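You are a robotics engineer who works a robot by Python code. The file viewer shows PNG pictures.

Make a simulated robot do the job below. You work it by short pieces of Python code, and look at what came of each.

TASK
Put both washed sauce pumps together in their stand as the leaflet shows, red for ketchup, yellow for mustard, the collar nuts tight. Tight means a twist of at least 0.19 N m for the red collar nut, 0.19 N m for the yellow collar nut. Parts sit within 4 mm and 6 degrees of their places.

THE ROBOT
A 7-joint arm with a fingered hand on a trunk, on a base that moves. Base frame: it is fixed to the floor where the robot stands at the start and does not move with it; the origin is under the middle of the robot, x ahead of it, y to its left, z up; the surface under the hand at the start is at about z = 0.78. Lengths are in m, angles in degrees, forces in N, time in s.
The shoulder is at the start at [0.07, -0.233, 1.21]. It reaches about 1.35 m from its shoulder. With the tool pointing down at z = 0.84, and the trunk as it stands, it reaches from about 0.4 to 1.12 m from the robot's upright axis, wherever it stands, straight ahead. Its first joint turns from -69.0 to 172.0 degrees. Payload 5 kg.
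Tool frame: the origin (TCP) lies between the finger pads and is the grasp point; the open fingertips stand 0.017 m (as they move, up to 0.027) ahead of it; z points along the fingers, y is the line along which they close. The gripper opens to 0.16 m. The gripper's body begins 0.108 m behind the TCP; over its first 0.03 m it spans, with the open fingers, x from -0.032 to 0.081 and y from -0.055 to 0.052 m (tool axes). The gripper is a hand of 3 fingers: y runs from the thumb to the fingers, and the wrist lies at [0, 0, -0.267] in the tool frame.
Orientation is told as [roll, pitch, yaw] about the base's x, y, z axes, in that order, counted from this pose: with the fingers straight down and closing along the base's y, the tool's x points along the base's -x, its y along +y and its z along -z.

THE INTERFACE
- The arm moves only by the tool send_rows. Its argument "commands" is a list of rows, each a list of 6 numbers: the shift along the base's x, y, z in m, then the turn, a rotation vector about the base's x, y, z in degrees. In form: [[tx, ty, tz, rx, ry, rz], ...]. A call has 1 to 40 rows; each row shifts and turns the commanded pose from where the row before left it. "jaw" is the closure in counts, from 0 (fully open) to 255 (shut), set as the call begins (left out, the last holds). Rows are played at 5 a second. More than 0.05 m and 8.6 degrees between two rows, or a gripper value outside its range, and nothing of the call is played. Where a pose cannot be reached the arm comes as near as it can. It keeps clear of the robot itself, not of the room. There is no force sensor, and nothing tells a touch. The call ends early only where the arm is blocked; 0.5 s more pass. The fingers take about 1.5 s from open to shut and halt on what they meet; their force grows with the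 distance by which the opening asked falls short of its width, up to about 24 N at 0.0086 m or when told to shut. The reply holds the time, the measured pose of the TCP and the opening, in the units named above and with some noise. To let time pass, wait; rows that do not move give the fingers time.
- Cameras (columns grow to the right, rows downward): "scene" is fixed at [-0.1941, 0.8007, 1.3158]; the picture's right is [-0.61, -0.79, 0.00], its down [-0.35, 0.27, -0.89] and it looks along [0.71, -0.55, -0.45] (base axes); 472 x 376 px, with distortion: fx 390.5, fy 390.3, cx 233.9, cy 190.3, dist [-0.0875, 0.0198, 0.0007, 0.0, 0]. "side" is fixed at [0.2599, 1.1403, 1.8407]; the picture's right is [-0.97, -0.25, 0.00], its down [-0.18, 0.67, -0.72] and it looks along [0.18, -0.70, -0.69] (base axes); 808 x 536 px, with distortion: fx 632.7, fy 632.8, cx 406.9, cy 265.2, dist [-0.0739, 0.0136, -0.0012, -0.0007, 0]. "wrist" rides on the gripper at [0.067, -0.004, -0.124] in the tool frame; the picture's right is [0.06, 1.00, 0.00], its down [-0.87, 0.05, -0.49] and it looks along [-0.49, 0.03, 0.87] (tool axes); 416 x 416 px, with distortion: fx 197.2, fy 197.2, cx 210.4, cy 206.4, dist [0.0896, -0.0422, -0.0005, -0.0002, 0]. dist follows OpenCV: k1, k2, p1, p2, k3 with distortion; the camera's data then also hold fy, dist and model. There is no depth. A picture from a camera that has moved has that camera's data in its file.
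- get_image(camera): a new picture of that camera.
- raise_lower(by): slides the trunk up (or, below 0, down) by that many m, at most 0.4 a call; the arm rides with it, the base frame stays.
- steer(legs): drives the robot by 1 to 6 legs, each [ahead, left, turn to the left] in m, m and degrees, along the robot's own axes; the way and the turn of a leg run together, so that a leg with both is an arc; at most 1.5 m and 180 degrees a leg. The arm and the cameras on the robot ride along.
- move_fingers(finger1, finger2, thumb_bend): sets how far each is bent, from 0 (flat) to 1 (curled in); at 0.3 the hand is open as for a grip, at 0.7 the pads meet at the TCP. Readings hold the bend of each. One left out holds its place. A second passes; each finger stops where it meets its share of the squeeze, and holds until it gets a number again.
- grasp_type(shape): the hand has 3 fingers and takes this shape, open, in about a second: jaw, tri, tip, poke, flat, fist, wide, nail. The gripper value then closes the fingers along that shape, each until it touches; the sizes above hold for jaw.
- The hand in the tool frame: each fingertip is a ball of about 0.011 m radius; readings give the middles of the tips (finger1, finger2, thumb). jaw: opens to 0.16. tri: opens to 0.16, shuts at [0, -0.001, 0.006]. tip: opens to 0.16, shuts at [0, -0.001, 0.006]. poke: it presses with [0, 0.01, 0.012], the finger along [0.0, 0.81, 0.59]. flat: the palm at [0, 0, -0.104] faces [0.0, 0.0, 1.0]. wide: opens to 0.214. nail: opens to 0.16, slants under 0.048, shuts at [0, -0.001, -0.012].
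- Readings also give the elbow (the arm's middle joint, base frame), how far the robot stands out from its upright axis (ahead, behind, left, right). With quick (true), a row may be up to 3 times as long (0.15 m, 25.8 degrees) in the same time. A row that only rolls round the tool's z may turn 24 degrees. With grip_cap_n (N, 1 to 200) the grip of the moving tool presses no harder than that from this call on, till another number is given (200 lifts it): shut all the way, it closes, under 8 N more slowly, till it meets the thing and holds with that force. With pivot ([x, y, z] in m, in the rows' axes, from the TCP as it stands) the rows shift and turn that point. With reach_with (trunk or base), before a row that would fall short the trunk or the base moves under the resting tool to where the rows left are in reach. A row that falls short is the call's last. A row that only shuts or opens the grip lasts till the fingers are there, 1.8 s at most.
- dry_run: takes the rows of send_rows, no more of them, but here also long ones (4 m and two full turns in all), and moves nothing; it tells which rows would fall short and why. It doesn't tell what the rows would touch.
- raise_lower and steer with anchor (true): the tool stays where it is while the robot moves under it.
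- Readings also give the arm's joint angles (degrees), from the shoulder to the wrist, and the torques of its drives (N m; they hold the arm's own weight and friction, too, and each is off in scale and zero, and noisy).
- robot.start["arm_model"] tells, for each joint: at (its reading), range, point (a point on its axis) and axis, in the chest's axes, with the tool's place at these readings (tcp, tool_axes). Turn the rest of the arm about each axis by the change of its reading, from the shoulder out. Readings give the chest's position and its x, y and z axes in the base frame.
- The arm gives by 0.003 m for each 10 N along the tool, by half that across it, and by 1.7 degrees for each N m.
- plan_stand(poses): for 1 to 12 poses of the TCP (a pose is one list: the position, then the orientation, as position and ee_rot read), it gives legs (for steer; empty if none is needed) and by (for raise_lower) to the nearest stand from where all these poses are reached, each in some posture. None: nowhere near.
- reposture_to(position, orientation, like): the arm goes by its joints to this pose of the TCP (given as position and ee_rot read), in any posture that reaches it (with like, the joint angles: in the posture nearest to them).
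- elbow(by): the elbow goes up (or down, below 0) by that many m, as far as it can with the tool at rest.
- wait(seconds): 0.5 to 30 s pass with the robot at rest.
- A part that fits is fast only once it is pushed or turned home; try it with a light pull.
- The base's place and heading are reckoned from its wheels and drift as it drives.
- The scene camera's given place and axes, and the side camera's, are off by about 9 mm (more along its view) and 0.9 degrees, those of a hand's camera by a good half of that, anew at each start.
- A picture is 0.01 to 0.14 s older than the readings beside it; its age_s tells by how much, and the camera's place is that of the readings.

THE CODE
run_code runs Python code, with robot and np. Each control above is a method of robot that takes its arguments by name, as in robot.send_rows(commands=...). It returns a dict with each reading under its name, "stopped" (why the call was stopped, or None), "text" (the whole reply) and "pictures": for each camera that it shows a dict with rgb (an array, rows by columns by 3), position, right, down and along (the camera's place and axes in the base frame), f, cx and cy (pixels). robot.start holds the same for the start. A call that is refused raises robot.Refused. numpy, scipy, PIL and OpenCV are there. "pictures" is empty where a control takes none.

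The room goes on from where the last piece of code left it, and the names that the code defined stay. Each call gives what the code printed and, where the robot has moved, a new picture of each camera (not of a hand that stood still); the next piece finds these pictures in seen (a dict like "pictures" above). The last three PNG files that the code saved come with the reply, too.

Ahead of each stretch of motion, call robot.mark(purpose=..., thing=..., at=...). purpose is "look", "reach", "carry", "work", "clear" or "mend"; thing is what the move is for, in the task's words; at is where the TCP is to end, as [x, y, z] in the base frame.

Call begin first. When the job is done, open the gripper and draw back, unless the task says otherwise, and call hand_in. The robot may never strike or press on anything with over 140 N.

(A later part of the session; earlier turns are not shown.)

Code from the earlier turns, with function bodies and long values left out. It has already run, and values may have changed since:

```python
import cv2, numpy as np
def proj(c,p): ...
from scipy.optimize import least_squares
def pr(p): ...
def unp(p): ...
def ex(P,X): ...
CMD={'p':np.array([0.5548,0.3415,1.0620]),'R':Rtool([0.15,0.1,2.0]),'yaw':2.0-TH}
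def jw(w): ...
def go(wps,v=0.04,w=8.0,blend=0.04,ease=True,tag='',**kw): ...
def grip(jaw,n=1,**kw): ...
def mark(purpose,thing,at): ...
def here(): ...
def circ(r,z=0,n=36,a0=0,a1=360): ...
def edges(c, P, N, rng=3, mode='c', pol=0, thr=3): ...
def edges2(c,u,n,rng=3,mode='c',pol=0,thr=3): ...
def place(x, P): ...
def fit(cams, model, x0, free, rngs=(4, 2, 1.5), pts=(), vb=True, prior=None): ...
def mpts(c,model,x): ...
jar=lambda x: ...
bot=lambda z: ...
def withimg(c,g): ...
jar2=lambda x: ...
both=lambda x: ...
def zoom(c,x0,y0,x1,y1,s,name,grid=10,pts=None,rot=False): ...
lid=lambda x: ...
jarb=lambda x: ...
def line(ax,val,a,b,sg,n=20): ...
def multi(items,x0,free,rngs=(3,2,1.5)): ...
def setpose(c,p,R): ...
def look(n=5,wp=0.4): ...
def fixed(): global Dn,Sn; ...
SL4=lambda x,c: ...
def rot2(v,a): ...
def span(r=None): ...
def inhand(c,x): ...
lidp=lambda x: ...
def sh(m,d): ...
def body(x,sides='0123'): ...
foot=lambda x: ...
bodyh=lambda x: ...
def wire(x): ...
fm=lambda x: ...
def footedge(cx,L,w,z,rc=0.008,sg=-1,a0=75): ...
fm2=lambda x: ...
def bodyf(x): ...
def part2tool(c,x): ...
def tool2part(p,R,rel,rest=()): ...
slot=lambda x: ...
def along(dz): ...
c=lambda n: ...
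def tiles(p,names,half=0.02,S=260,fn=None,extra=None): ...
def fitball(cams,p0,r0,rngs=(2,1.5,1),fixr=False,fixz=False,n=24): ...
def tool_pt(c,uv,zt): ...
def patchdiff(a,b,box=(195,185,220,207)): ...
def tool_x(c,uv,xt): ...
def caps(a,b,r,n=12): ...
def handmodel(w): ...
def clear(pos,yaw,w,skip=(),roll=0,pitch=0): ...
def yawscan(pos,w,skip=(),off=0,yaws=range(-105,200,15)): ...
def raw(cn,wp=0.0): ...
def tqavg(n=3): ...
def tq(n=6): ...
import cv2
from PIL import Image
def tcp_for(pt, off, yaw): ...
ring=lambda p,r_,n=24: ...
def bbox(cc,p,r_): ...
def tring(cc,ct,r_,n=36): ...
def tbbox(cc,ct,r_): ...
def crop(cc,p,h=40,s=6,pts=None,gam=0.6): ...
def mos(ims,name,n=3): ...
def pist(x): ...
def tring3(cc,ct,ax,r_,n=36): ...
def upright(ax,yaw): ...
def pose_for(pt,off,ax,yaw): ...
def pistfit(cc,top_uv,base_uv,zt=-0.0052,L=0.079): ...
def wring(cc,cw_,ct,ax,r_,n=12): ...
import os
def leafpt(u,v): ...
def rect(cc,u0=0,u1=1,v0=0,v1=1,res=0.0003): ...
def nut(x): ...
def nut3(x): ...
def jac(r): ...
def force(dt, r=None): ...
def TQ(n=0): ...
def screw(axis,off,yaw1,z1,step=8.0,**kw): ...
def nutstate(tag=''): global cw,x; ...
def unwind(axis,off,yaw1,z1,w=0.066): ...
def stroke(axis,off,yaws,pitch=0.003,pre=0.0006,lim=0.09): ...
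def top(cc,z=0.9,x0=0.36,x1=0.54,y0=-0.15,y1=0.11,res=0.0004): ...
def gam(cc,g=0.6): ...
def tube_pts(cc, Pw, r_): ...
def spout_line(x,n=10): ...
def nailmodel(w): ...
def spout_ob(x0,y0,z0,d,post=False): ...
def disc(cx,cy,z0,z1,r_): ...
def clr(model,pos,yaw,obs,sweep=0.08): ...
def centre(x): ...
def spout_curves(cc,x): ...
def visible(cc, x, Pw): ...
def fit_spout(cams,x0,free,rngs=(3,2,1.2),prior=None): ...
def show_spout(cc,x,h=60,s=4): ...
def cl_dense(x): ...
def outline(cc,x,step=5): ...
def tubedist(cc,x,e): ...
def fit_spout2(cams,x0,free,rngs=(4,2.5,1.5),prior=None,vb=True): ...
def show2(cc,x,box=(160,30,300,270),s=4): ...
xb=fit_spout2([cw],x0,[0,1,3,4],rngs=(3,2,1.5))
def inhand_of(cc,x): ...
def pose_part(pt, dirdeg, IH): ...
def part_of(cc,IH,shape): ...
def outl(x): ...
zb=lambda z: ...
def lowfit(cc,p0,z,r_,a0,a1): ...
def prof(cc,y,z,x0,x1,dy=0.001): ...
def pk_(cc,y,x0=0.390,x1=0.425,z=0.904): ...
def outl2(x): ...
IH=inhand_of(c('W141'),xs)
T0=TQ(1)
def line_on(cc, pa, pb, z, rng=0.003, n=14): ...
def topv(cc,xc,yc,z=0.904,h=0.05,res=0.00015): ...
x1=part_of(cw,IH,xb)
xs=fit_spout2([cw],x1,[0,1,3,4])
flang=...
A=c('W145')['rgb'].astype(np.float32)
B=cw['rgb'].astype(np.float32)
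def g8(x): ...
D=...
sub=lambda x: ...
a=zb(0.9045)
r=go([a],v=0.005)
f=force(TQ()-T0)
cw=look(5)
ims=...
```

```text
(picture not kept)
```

```python
def knob_curves(cc,x):
    # x: x,y,ztop,yaw,roll,pitch, r_top, r_cap, d_chamfer, d_cap, r_stem, d_stem
    o=pr(cc['position'])-x[:3];an=np.degrees(np.arctan2(o[1],o[0]))-x[3]
    return [circ(x[6],0,24,an-110,an+110),circ(x[7],-x[8],24,an-110,an+110),circ(x[7],-x[9],16,an-65,an+65),circ(x[6],0,10,an+140,an+220)]
def kfit(cams,x0,free,rngs=(3,2,1.2),use=(0,1,2),vb=True,maskf=None):
    x=np.array(x0,float)
    for rng in rngs:
        E=[]
        for cc in cams:
            for j,(Pp,N) in enumerate(knob_curves(cc,x)):
                if j not in use: continue
                Pw,R=place(x,Pp);e,n,ok=edges(cc,Pw,N@R.T,rng,'c',0)
                if maskf: ok=ok&maskf(cc,e,n,j)
                E.append((cc,j,e,n,ok))
        def res(y):
            z=x.copy();z[free]=y;cv={id(cc):knob_curves(cc,z) for cc in cams}
            return np.concatenate([(((proj(cc,place(z,cv[id(cc)][j][0])[0])-e)*n).sum(1))[ok] for cc,j,e,n,ok in E])
        s=least_squares(res,x[free],loss='cauchy',f_scale=0.5,x_scale='jac');x[free]=s.x
    if vb: print('knob',x.round(4),'med',np.median(abs(s.fun)).round(2),len(s.fun))
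    return x
def kshow(cc,x,h=32,s=10,g=0.7):
    cv=knob_curves(cc,x)+[circ(x[10],-x[11],20)]
    return crop(cc,x[:3]-[0,0,0.01],h=h,s=s,gam=g,pts=np.vstack([proj(cc,place(x,a)[0]) for a,_ in cv]))
k0=np.array([0.600,0.171,0.822,0,0,0,0.0155,0.019,0.0035,0.014,0.010,0.032])
cams=[c(n) for n in ['W74','W75','W95','W96','W126','W142','W145']]
mos([kshow(cc,k0) for cc in cams[1:]],'/tmp/q.png',3);os.remove('/tmp/_c.png')
```

```text
at 489 s; pictures: q.png
```

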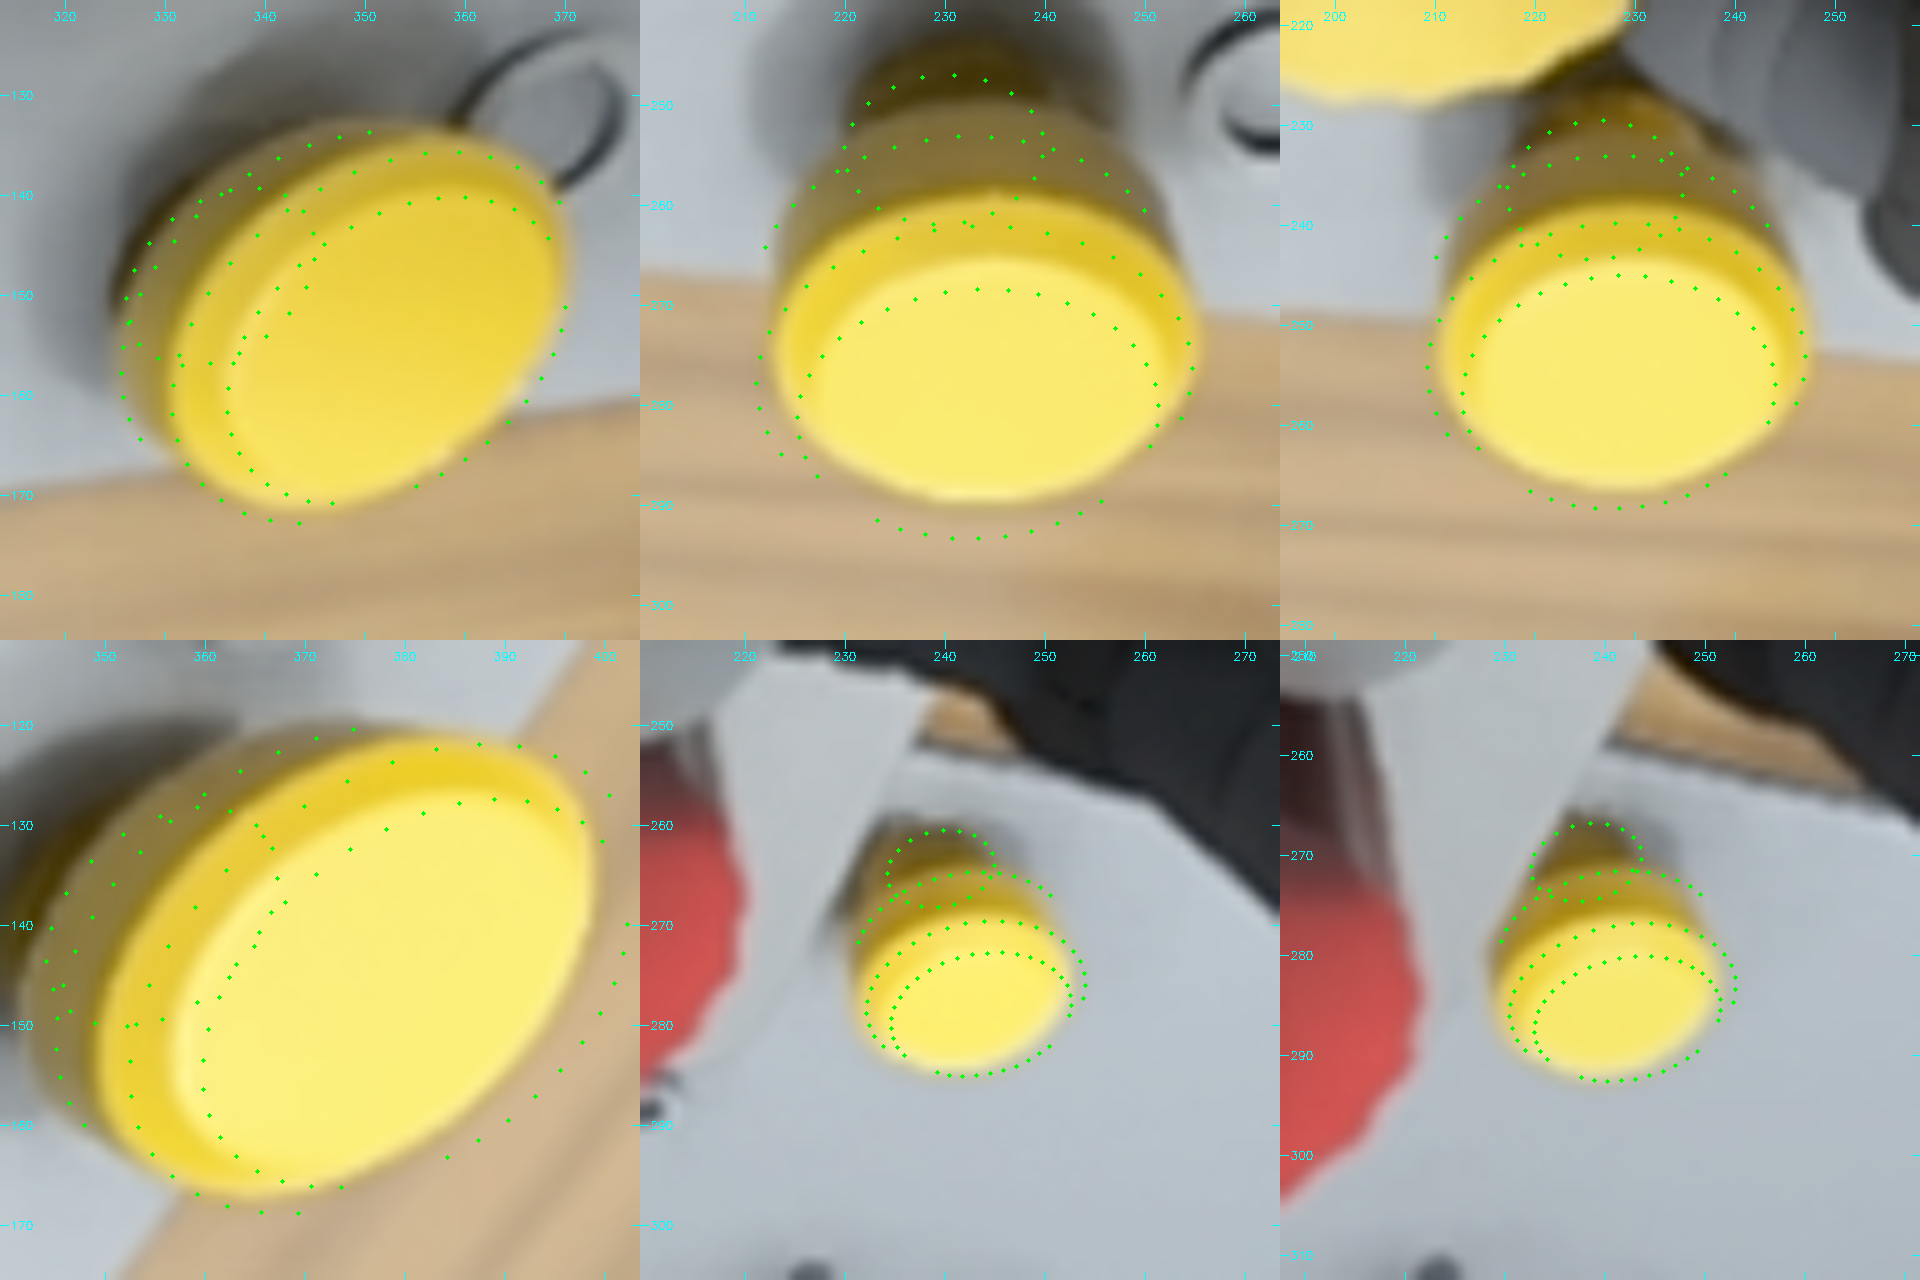

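```python
k0=np.array([0.6015,0.1703,0.8205,0,0,0,0.0155,0.019,0.0035,0.014,0.010,0.0305])
ky=kfit(cams,k0,[0,1,2],use=(0,1,2,3));ky=kfit(cams,ky,[0,1,2,6,7,8,9],rngs=(2,1.2),use=(0,1,2,3))
ky[11]=ky[2]-0.790
kr0=ky.copy();kr0[:2]=[0.4347,-0.3217]
camr=[c(n) for n in ['W69','W79','W90','W111']]
kr=kfit(camr,kr0,[0,1],rngs=(4,3,2,1.2),use=(1,2,3));kr=kfit(camr,kr,[0,1,2],use=(0,1,2,3))
mos([kshow(cc,ky) for cc in [cams[2],cams[4],cams[5]]]+[kshow(cc,kr) for cc in camr[:3]],'/tmp/q.png',3);os.remove('/tmp/_c.png')
zoom(c('W138')['rgb'],120,270,320,400,7,'/tmp/r.png')
```

```text
knob [0.6011 0.1702 0.8198 0.     0.     0.     0.0155 0.019  0.0035 0.014  0.01   0.0305] med 0.31 454
knob [0.601  0.1702 0.8199 0.     0.     0.     0.0155 0.0189 0.0038 0.0149 0.01   0.0305] med 0.32 458
knob [ 0.4346 -0.3214  0.8199  0.      0.      0.      0.0155  0.0189  0.0038  0.0149  0.01    0.0299] med 0.36 139
knob [ 0.436  -0.3212  0.8221  0.      0.      0.      0.0155  0.0189  0.0038  0.0149  0.01    0.0299] med 0.38 228
at 489 s; pictures: q.png, r.png
```

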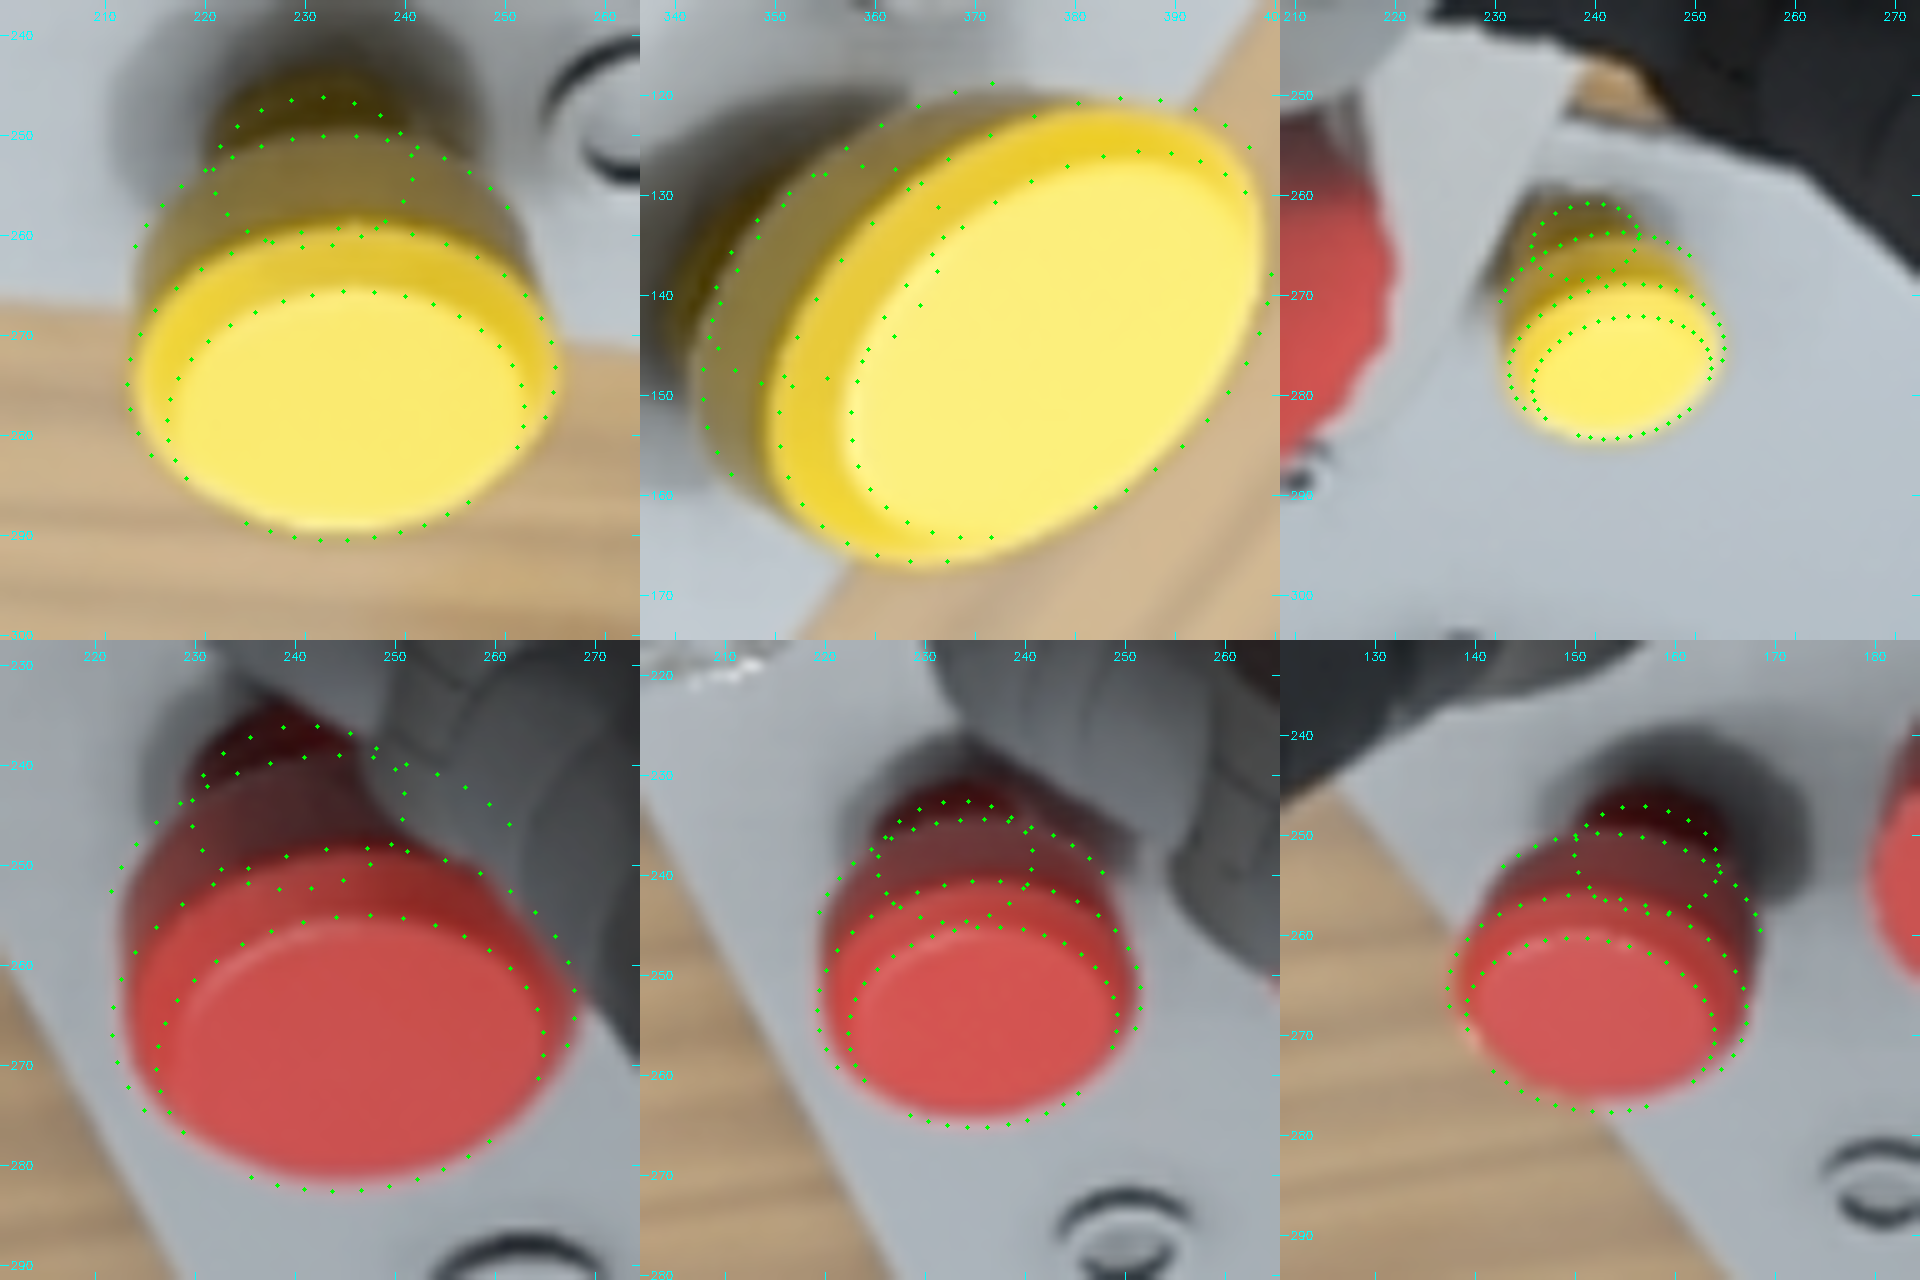

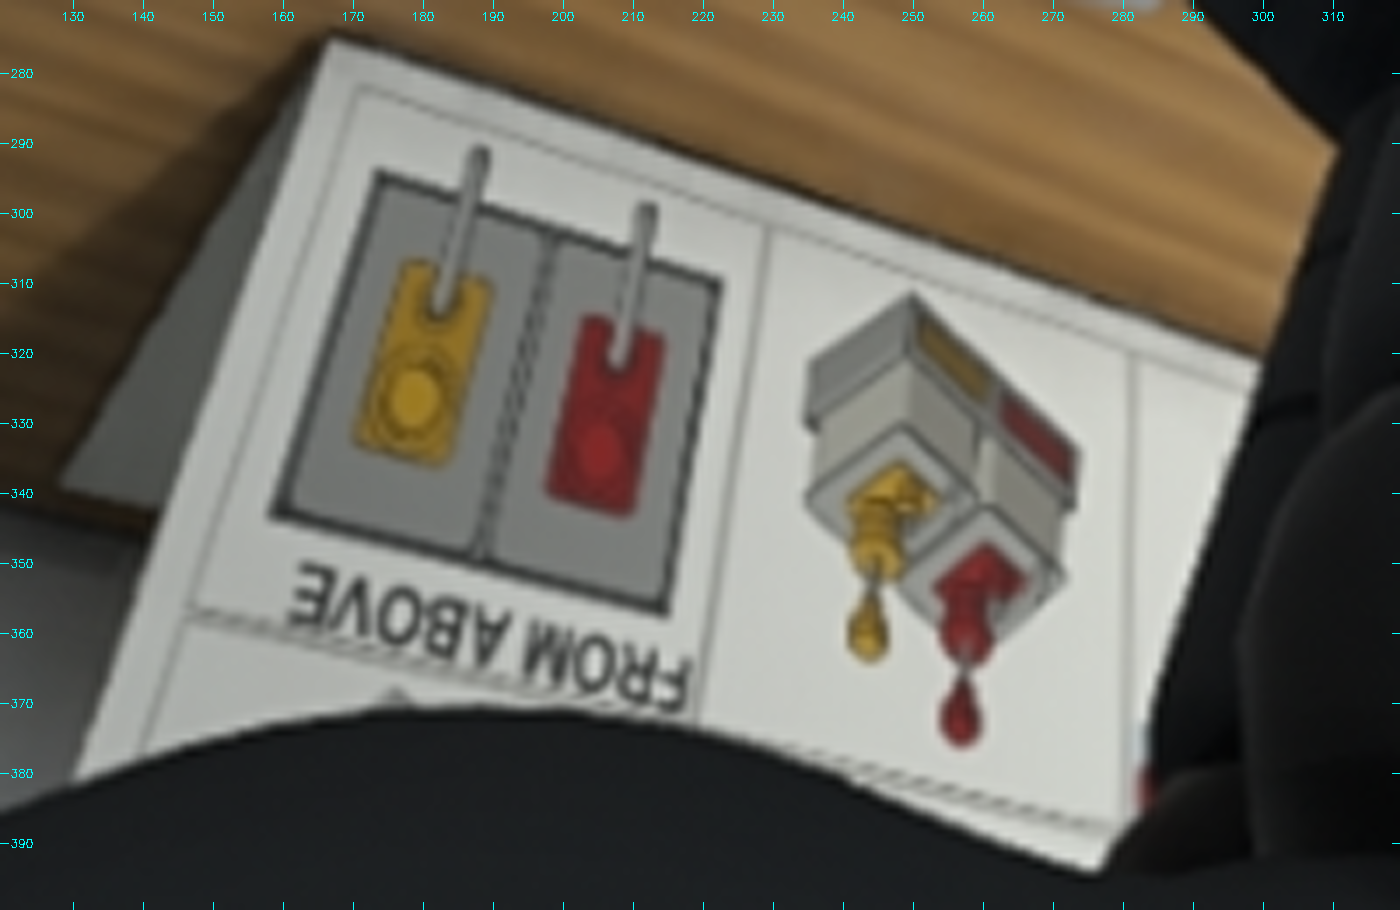

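```python
# lids, jars and stand as a cloud of points
xs_=np.arange(0.368,0.5451,0.004);ys_=np.arange(-0.14,0.1051,0.004);zs_=np.arange(0.78,0.9001,0.005)
BOX=np.array([[x,y,0.9] for x in xs_ for y in ys_]+[[x,y,z] for x in (0.368,0.545) for y in ys_ for z in zs_]+[[x,y,z] for x in xs_ for y in (-0.14,0.105) for z in zs_])
```

```text
at 489 s; pictures: none, as the robot has not moved
```

```python
obs={'stand':[(p,0.0) for p in BOX[(BOX[:,0]>0.48)&(BOX[:,1]>0.04)]],'knob':disc(0.601,0.1702,0.805,0.820,0.0189)}
for yaw in (-40,-25,-10,0,10):
    g=tcp_for([0.601,0.1702,0.7985],[0,0.0015,0],yaw)
    print(yaw,clr(nailmodel(0.045),g,yaw,obs,0.06))
Image.fromarray(np.hstack([topv(c('W145'),0.66,0.2,z=0.79,h=0.15,res=0.00045),topv(c('W73'),0.66,0.2,z=0.79,h=0.15,res=0.00045)])).save('/tmp/s.png')
```

```text
-40 {'stand': 0.9, 'knob': 5.2}
-25 {'stand': 11.2, 'knob': 5.1}
-10 {'stand': 28.7, 'knob': 5.1}
0 {'stand': 40.9, 'knob': 5.1}
10 {'stand': 38.2, 'knob': 5.1}
at 489 s; pictures: s.png
```

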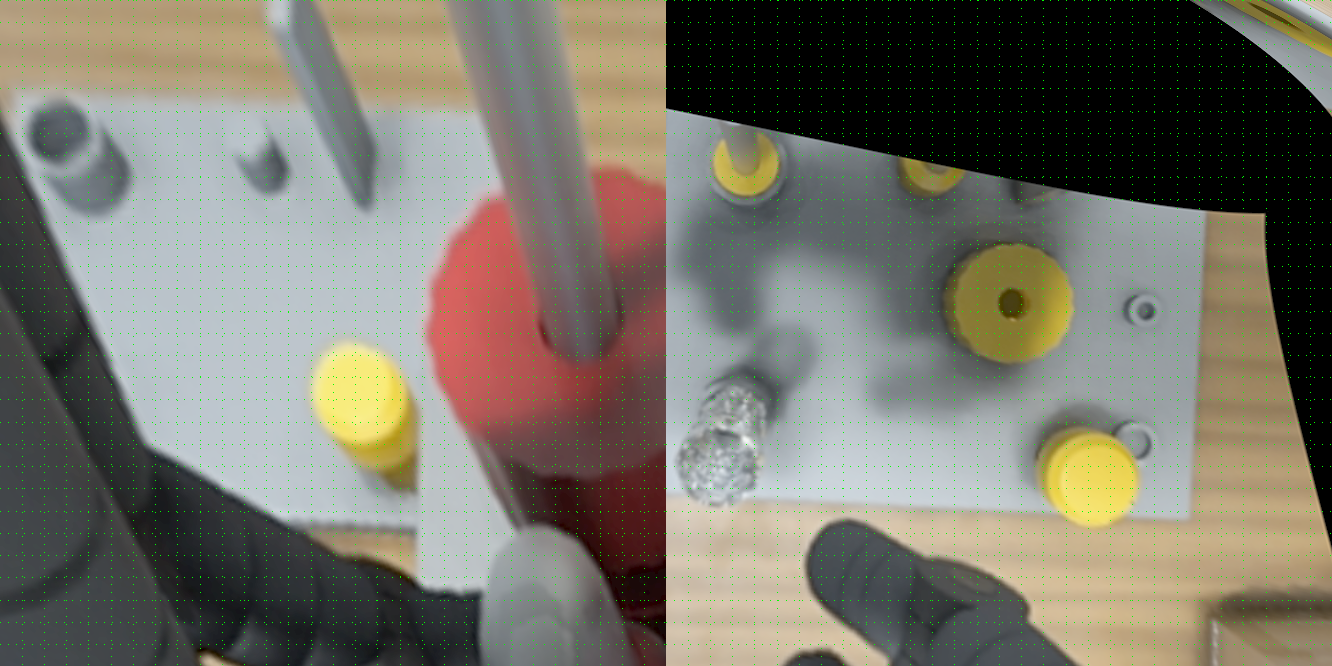

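```python
G=tcp_for([0.601,0.1702,0.85],[0,0.0015,0],3);print(G)
a=np.r_[here(),CMD['rp']];a[2]=1.045
mark('reach','yellow knob',[G[0],G[1],0.7985])
go([a,[G[0]-0.01,G[1]-0.003,1.0,3,0,0],[*G,3]],v=0.04,blend=0.045)
cw=look(5)
k1=kfit([cw],ky,[0,1],use=(0,1,2,3));k2=kfit([cw],k1,[0,1,2,4,5],use=(0,1,2,3))
mos([kshow(cw,k1,h=40,s=10)],'/tmp/t.png',1);os.remove('/tmp/_c.png')
```

```text
[0.6010785  0.16870206 0.85      ]
 t=492.6 pos'=[0.6015 0.1698 0.8499] yaw'=3.0 err=[ 0.5  1.1 -0.1] rot=[-0.11  0.09 -0.1 ] w=0.0423 q=[90.1, 20.4, -115.5, 101.8, -65.2, -5.2, 67.8] elb'=[ 0.46 -0.19  1.39] tq=[49.93, 0.99, 18.23, 4.78, 0.47, 0.97, 0.78] 
W148 tool [0.6016 0.169  0.8496] cam-cmd [ 1.4 -0.1 -1.2]
knob [0.6018 0.1702 0.8199 0.     0.     0.     0.0155 0.0189 0.0038 0.0149 0.01   0.0299] med 0.28 60
knob [  0.6023   0.1702   0.8199   0.      -1.7323 -11.5788   0.0155   0.0189   0.0038   0.0149   0.01     0.0299] med 0.38 69
at 493 s; pictures: scene, wrist, side, t.png
```

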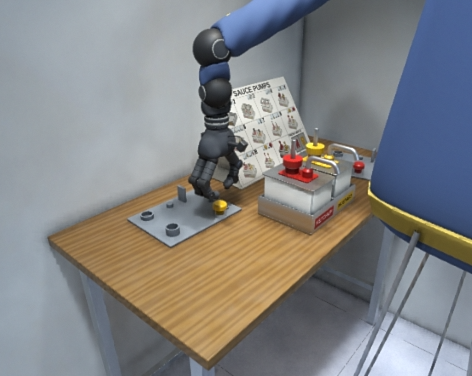

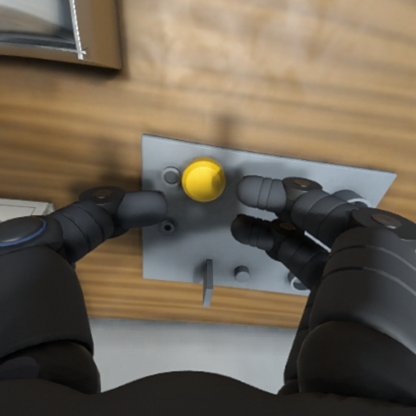

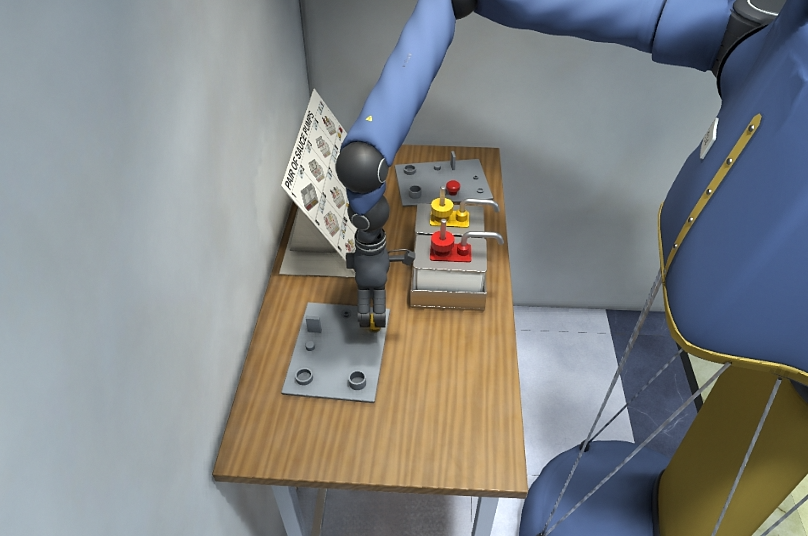

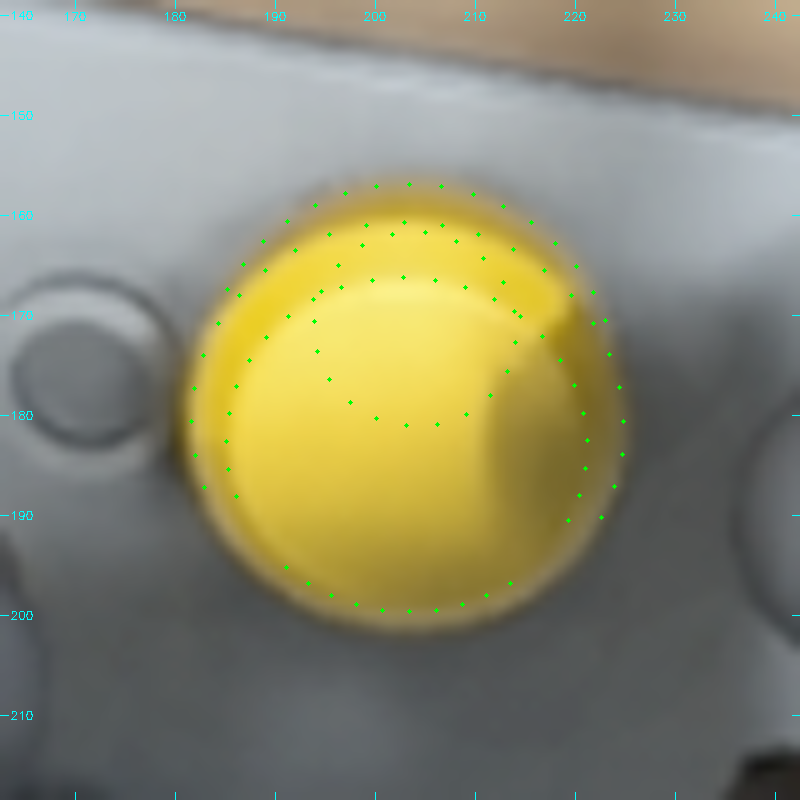

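```python
G=tcp_for([0.6015,0.1702,0.7985],[0,0.0015,0],3)
r=go([[*G,3]],v=0.02);print(r['fingertips'])
cw=look(6);ref=cw
k1=kfit([cw],k1,[0,1],use=(0,1,2,3));k2=kfit([cw],k1,[0,1,2,4,5],use=(0,1,2,3))
p,R=cw['tool'];print('top in tool',(R.T@(unp(k1[:3])-p)).round(4))
mos([kshow(cw,k1,h=50,s=8)],'/tmp/t.png',1);os.remove('/tmp/_c.png')
```

```text
t=494.1 pos'=[0.6009 0.1689 0.7992] yaw'=3.0 err=[-0.6  0.2  0.7] rot=[ 0.   0.  -0.1] w=0.0423 q=[86.6, 19.6, -117.2, 98.7, -62.5, -7.6, 65.6] elb'=[ 0.46 -0.18  1.36] tq=[49.35, 0.95, 17.16, 4.37, 0.54, 0.86, 0.83] 
[[0.0148, 0.0319, -0.0117], [-0.0151, 0.0319, -0.0113], [-0.0002, -0.0333, -0.0135]]
W149 tool [0.6012 0.1687 0.7983] cam-cmd [-0.6 -0.2 -1.4]
knob [0.6016 0.1707 0.8199 0.     0.     0.     0.0155 0.0189 0.0038 0.0149 0.01   0.0299] med 0.24 67
knob [ 0.6009  0.1706  0.8218  0.      0.0618 -0.5646  0.0155  0.0189  0.0038  0.0149  0.01    0.0299] med 0.18 65
top in tool [-0.0005  0.0019 -0.0216]
at 494 s; pictures: scene, wrist, side, t.png
```

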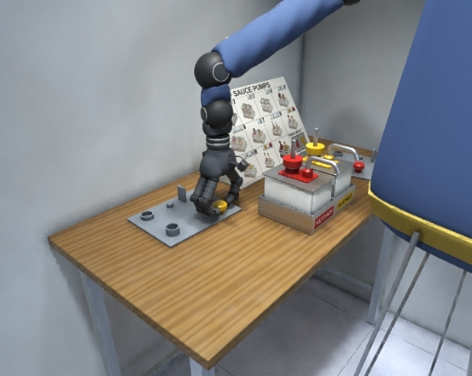

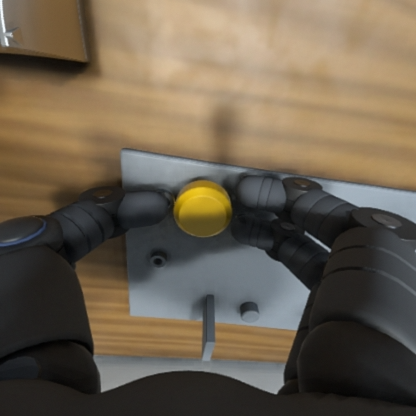

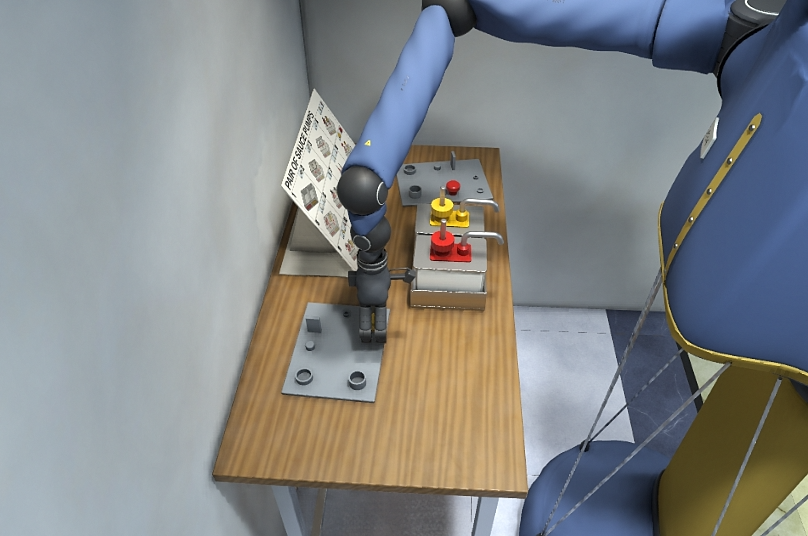

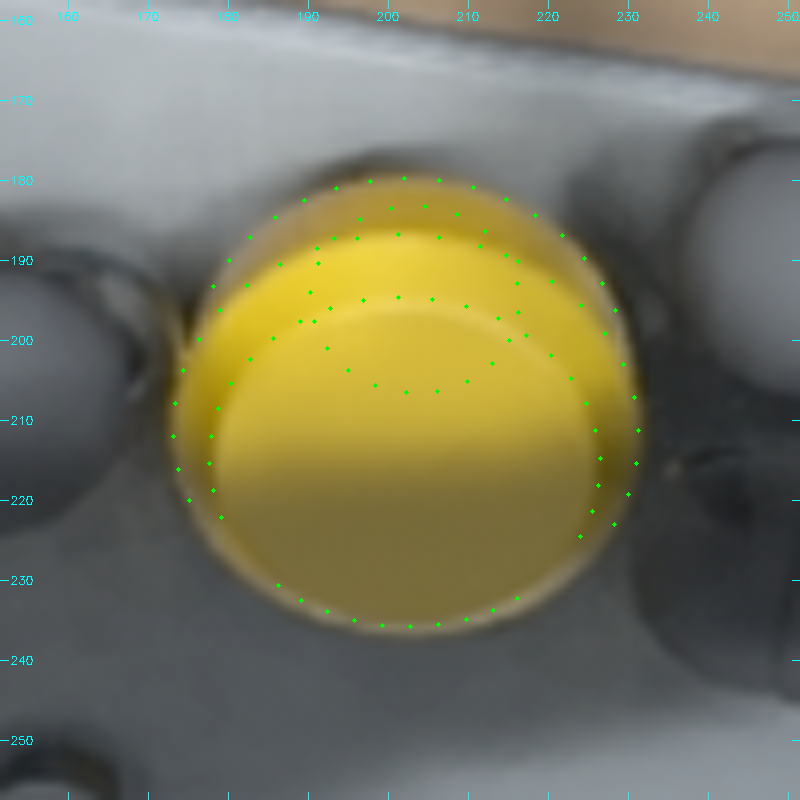

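```python
grip(255,1,grip_cap_n=14)
mark('carry','yellow knob',[0.4645,-0.0757,1.0])
r=go([[G[0],G[1],0.825,3]],v=0.008);print(r['fingertips'])
cw=look(6)
k0=k2.copy();k0[2]+=pr(cw['tool'][0])[2]-pr(ref['tool'][0])[2]
ka=kfit([cw],k0,[0,1],use=(0,1,2,3));kb=kfit([cw],ka,[0,1,2,4,5],rngs=(2,1.2,1.2),use=(0,1,2,3))
def tipplane(t):
    t=np.array(t);n=np.cross(t[0]-t[2],t[1]-t[2]);n/=np.linalg.norm(n)*np.sign(n[2]);return np.degrees(n[:2]).round(1)
print(tipplane(r['fingertips']))
print(inhand_of(cw,ka)[0],inhand_of(cw,kb)[0],inhand_of(ref,k2)[0])
mos([kshow(cw,kb,h=50,s=8),kshow(ref,k2,h=50,s=8)],'/tmp/u.png',2);os.remove('/tmp/_c.png')
```

```text
grip t=495.2 pos'=[0.6007 0.1687 0.7987] yaw'=3.0 err=[-0.9 -0.   0.2] rot=[ 0.   0.  -0.1] w=0.0299 q=[86.5, 19.6, -117.2, 98.6, -62.5, -7.6, 65.6] elb'=[ 0.46 -0.18  1.36] tq=[50.03, 0.5, 17.67, 5.45, 0.48, 0.93, 0.77] 
   tips [[0.0154, 0.0235, -0.0119], [-0.0149, 0.0247, -0.0125], [0.0003, -0.0275, -0.0139]] [0.69, 0.69, 0.52]
 t=496.7 pos'=[0.6026 0.1684 0.825 ] yaw'=3.0 err=[ 1.  -0.3  0. ] rot=[ 0.   0.  -0.1] w=0.0274 q=[88.6, 20.1, -116.6, 100.4, -63.6, -6.4, 66.8] elb'=[ 0.46 -0.18  1.38] tq=[50.03, 1.2, 18.03, 4.44, 0.41, 1.04, 0.74] 
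[[0.0154, 0.0235, -0.0119], [-0.0146, 0.0244, -0.0113], [-0.0002, -0.0275, -0.014]]
W150 tool [0.6023 0.1687 0.8247] cam-cmd [ 1.6  0.3 -0.9]
knob [ 0.6019  0.1704  0.8482  0.      0.0618 -0.5646  0.0155  0.0189  0.0038  0.0149  0.01    0.0299] med 0.24 67
knob [ 0.6027  0.1706  0.8462  0.     -1.1996 -0.0323  0.0155  0.0189  0.0038  0.0149  0.01    0.0299] med 0.17 72
[ 1.1 -2.7]
[ 0.00038496  0.00173931 -0.02344417] [-0.00046131  0.00187599 -0.02149363] [ 0.00024727  0.00194651 -0.02348261]
at 497 s; pictures: scene, wrist, side, u.png
```

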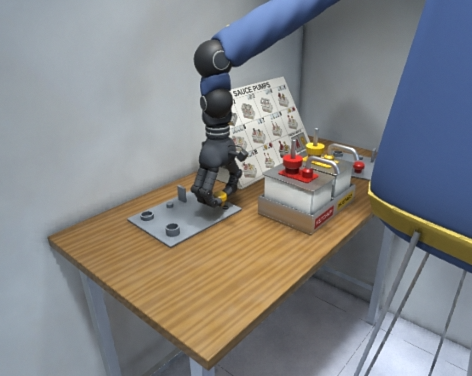

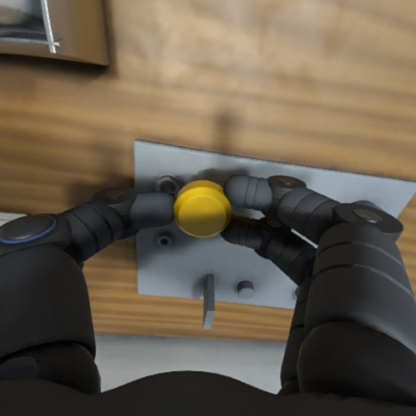

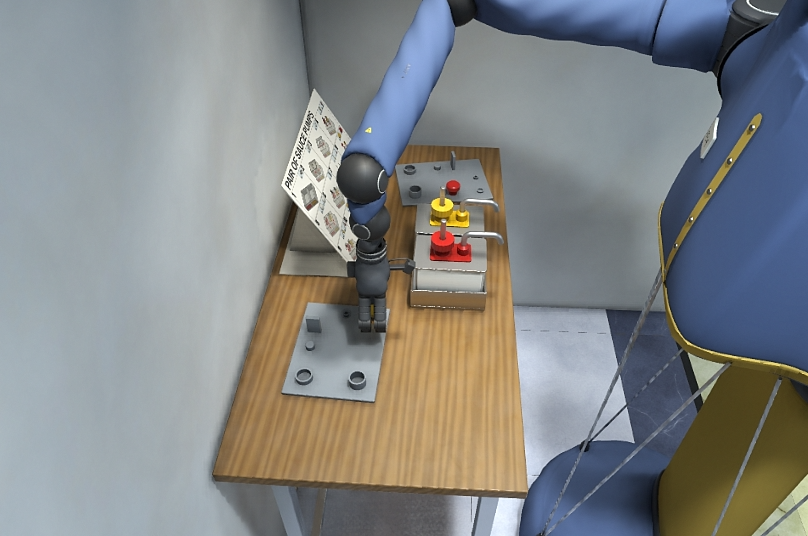

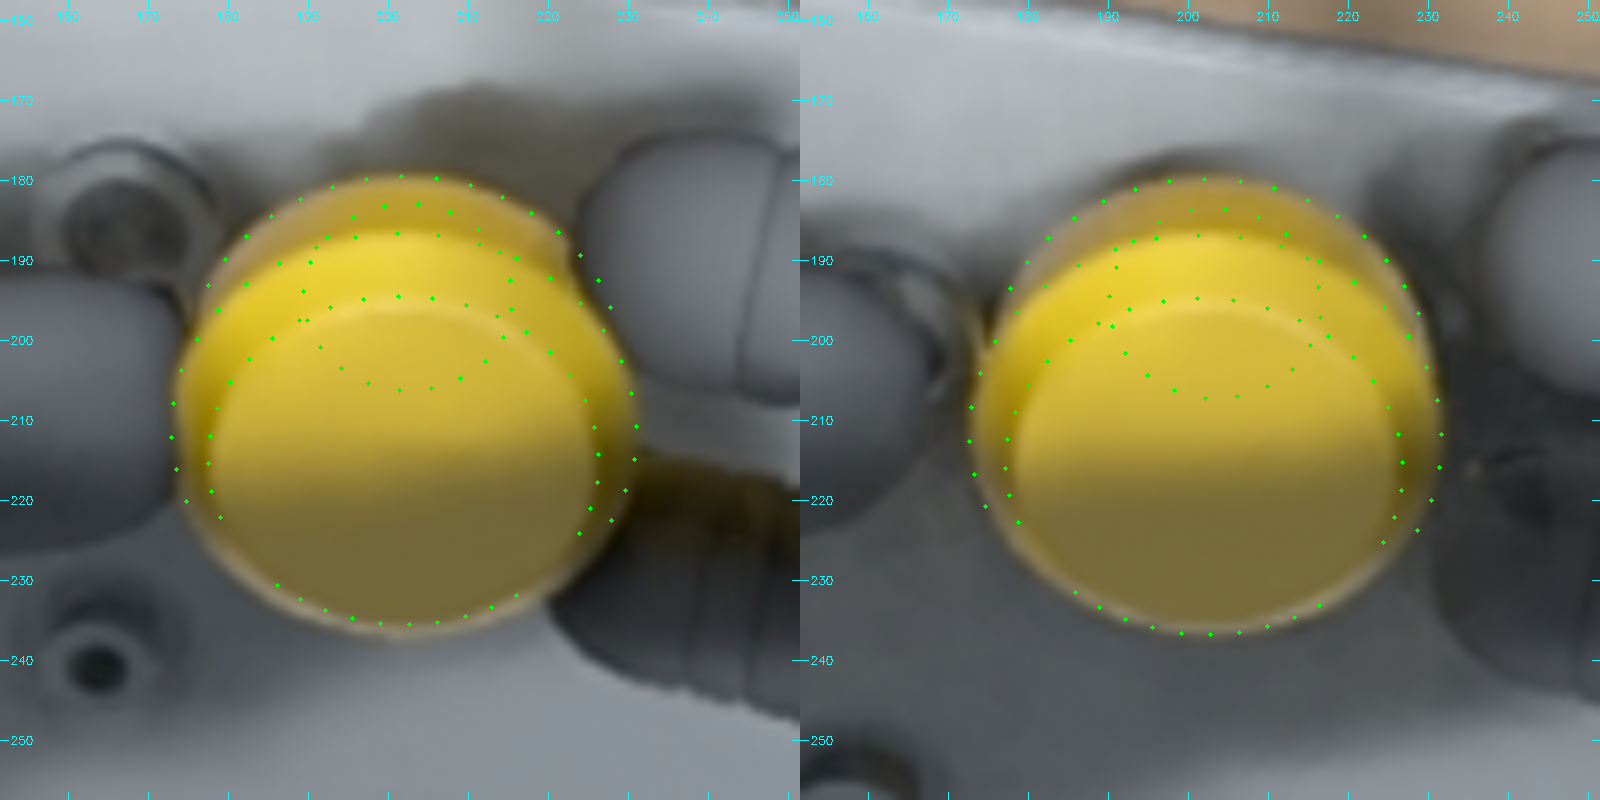

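```python
kin=kb.copy();kin[2]=ka[2]-0.0015;kin=kfit([cw],kin,[0,1,4],rngs=(2,1.2),use=(0,1,2,3));kin[5]=0
IHk=inhand_of(cw,kin);print(IHk[0])
H=tcp_for([0.4645,-0.0757,1.05],[0,0.0014,0],3)
go([[G[0]-0.005,G[1],1.0,3],[0.52,0.02,1.055,3],[*H,3]],v=0.04,blend=0.06)
cw=look(6)
def rodtop(x): return [(*circ(0.0055,-0.0005,20),'c',0)]
ro=fit([cw],rodtop,[0.4645,-0.0757,0.9937,0,0,0],[0,1],rngs=(4,2,1.2))
pts=proj(cw,place(ro,circ(0.0055,0,20)[0])[0])
mos([crop(cw,ro[:3],h=50,s=8,gam=0.7),crop(cw,ro[:3],h=20,s=20,gam=0.7,pts=pts)],'/tmp/v.png',2);os.remove('/tmp/_c.png')
```

```text
knob [ 0.6025  0.1706  0.8467  0.     -1.111  -0.0323  0.0155  0.0189  0.0038  0.0149  0.01    0.0299] med 0.14 68
[-0.00024033  0.00187884 -0.02194387]
 t=499.6 pos'=[ 0.4655 -0.0776  1.0494] yaw'=3.0 err=[ 0.9 -0.5 -0.6] rot=[ 0.21 -0.19 -0.1 ] w=0.0272 q=[113.0, 52.0, -119.5, 127.5, -72.9, 4.2, 60.0] elb'=[ 0.23 -0.4   1.53] tq=[36.53, -9.84, 16.85, 1.43, 0.43, 0.9, 0.84] 
W151 tool [ 0.4651 -0.0774  1.0498] cam-cmd [ 1.  -0.4 -0.2]
fit [ 0.465  -0.0755  0.9937  0.      0.      0.    ] med 0.21 n 19 in 19
at 500 s; pictures: scene, wrist, side, v.png
```

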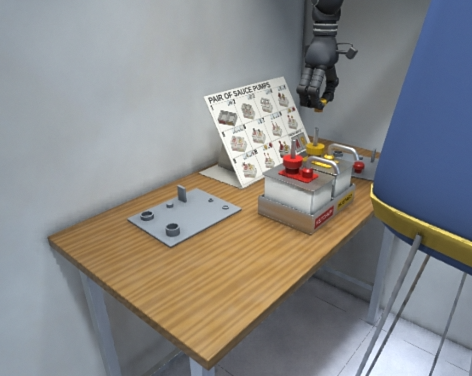

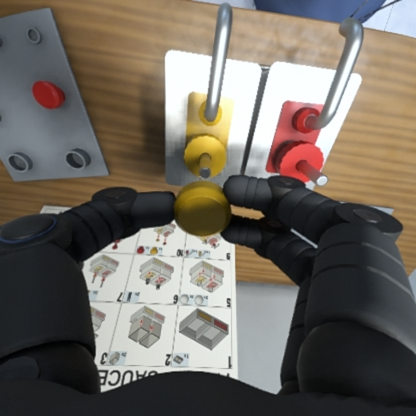

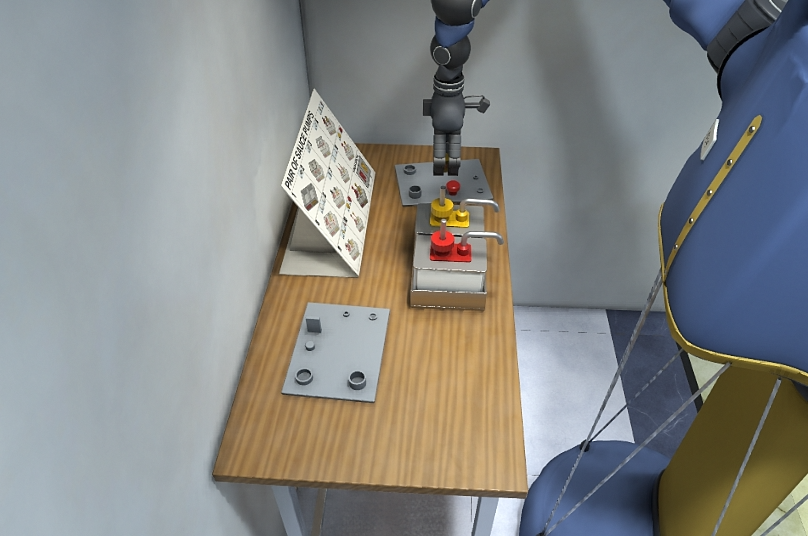

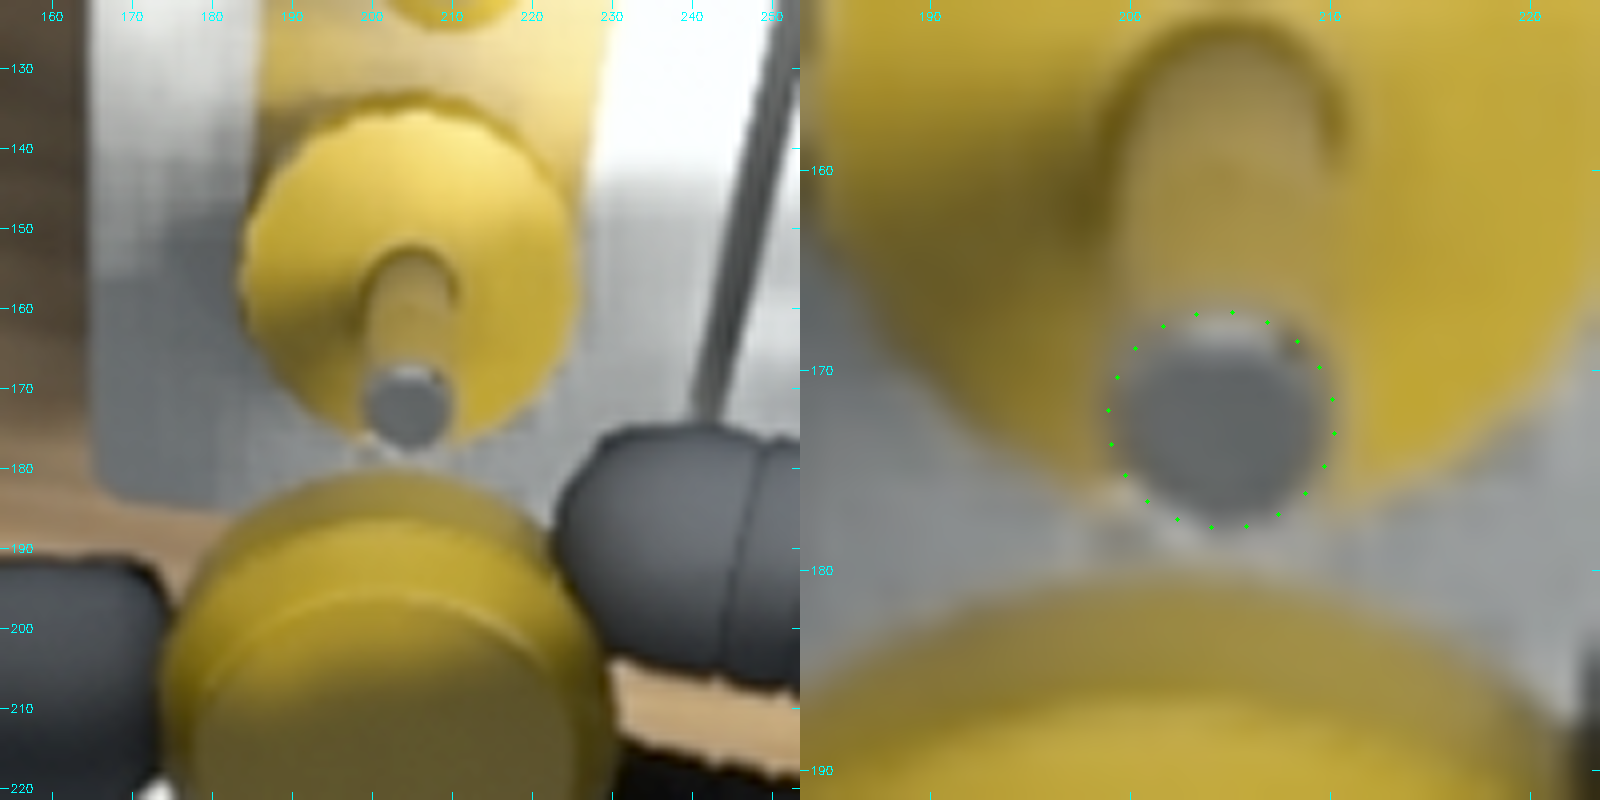

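```python
def rodflat(x): return [(*circ(x[6],0,20),'c',0)]
ro=fit([cw],rodflat,[0.4655,-0.0755,0.9937,0,0,0,0.0047],[0,1,6],rngs=(1.5,1))
rr=fit([cw],rodflat,[0.4625,0.04,0.9937,0,0,0,0.0047],[0,1],rngs=(3,1.5,1))
rr2=fit([c('W141'),c('W142'),cw],rodflat,rr,[0,1,2],rngs=(4,2,1))
no=fit([cw],lambda x:[(*circ(0.0245,0,40),'c',0)],[0.4645,-0.0757,0.945,0,0,0],[0,1],rngs=(2.5,1.5,1))
k0=part_of(cw,IHk,ky);kc=kfit([cw],k0,[0,1,4],rngs=(2,1.2),use=(0,1,2,3));kd=kfit([cw],k0,[0,1,2,4,5],rngs=(2,1.2,1.2),use=(0,1,2,3))
print('bottom',pr(place(kc,np.array([[0,0,-0.03]]))[0][0]).round(4),pr(place(kd,np.array([[0,0,-0.03]]))[0][0]).round(4))
ims=[crop(cc,rr2[:3],h=15,s=20,gam=0.7,pts=proj(cc,place(rr2,circ(0.0047,0,20)[0])[0])) for cc in [c('W141'),c('W142'),cw]]
mos(ims,'/tmp/w.png',3);os.remove('/tmp/_c.png')
```

```text
fit [ 0.4659 -0.0753  0.9937  0.      0.      0.      0.0046] med 0.14 n 15 in 15
fit [0.4615 0.0392 0.9937 0.     0.     0.     0.0047] med 0.11 n 20 in 20
fit [0.4615 0.0407 0.9941 0.     0.     0.     0.0047] med 0.31 n 38 in 35
fit [ 0.4647 -0.0762  0.945   0.      0.      0.    ] med 0.24 n 38 in 37
knob [ 0.4656 -0.0758  1.0717  0.0204  0.5953 -0.0435  0.0155  0.0189  0.0038  0.0149  0.01    0.0299] med 0.32 61
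knob [ 0.4659 -0.0757  1.0709  0.0204 -0.7931 -1.4281  0.0155  0.0189  0.0038  0.0149  0.01    0.0299] med 0.23 64
bottom [ 0.4656 -0.0755  1.0417] [ 0.4666 -0.0761  1.0409]
at 500 s; pictures: w.png
```

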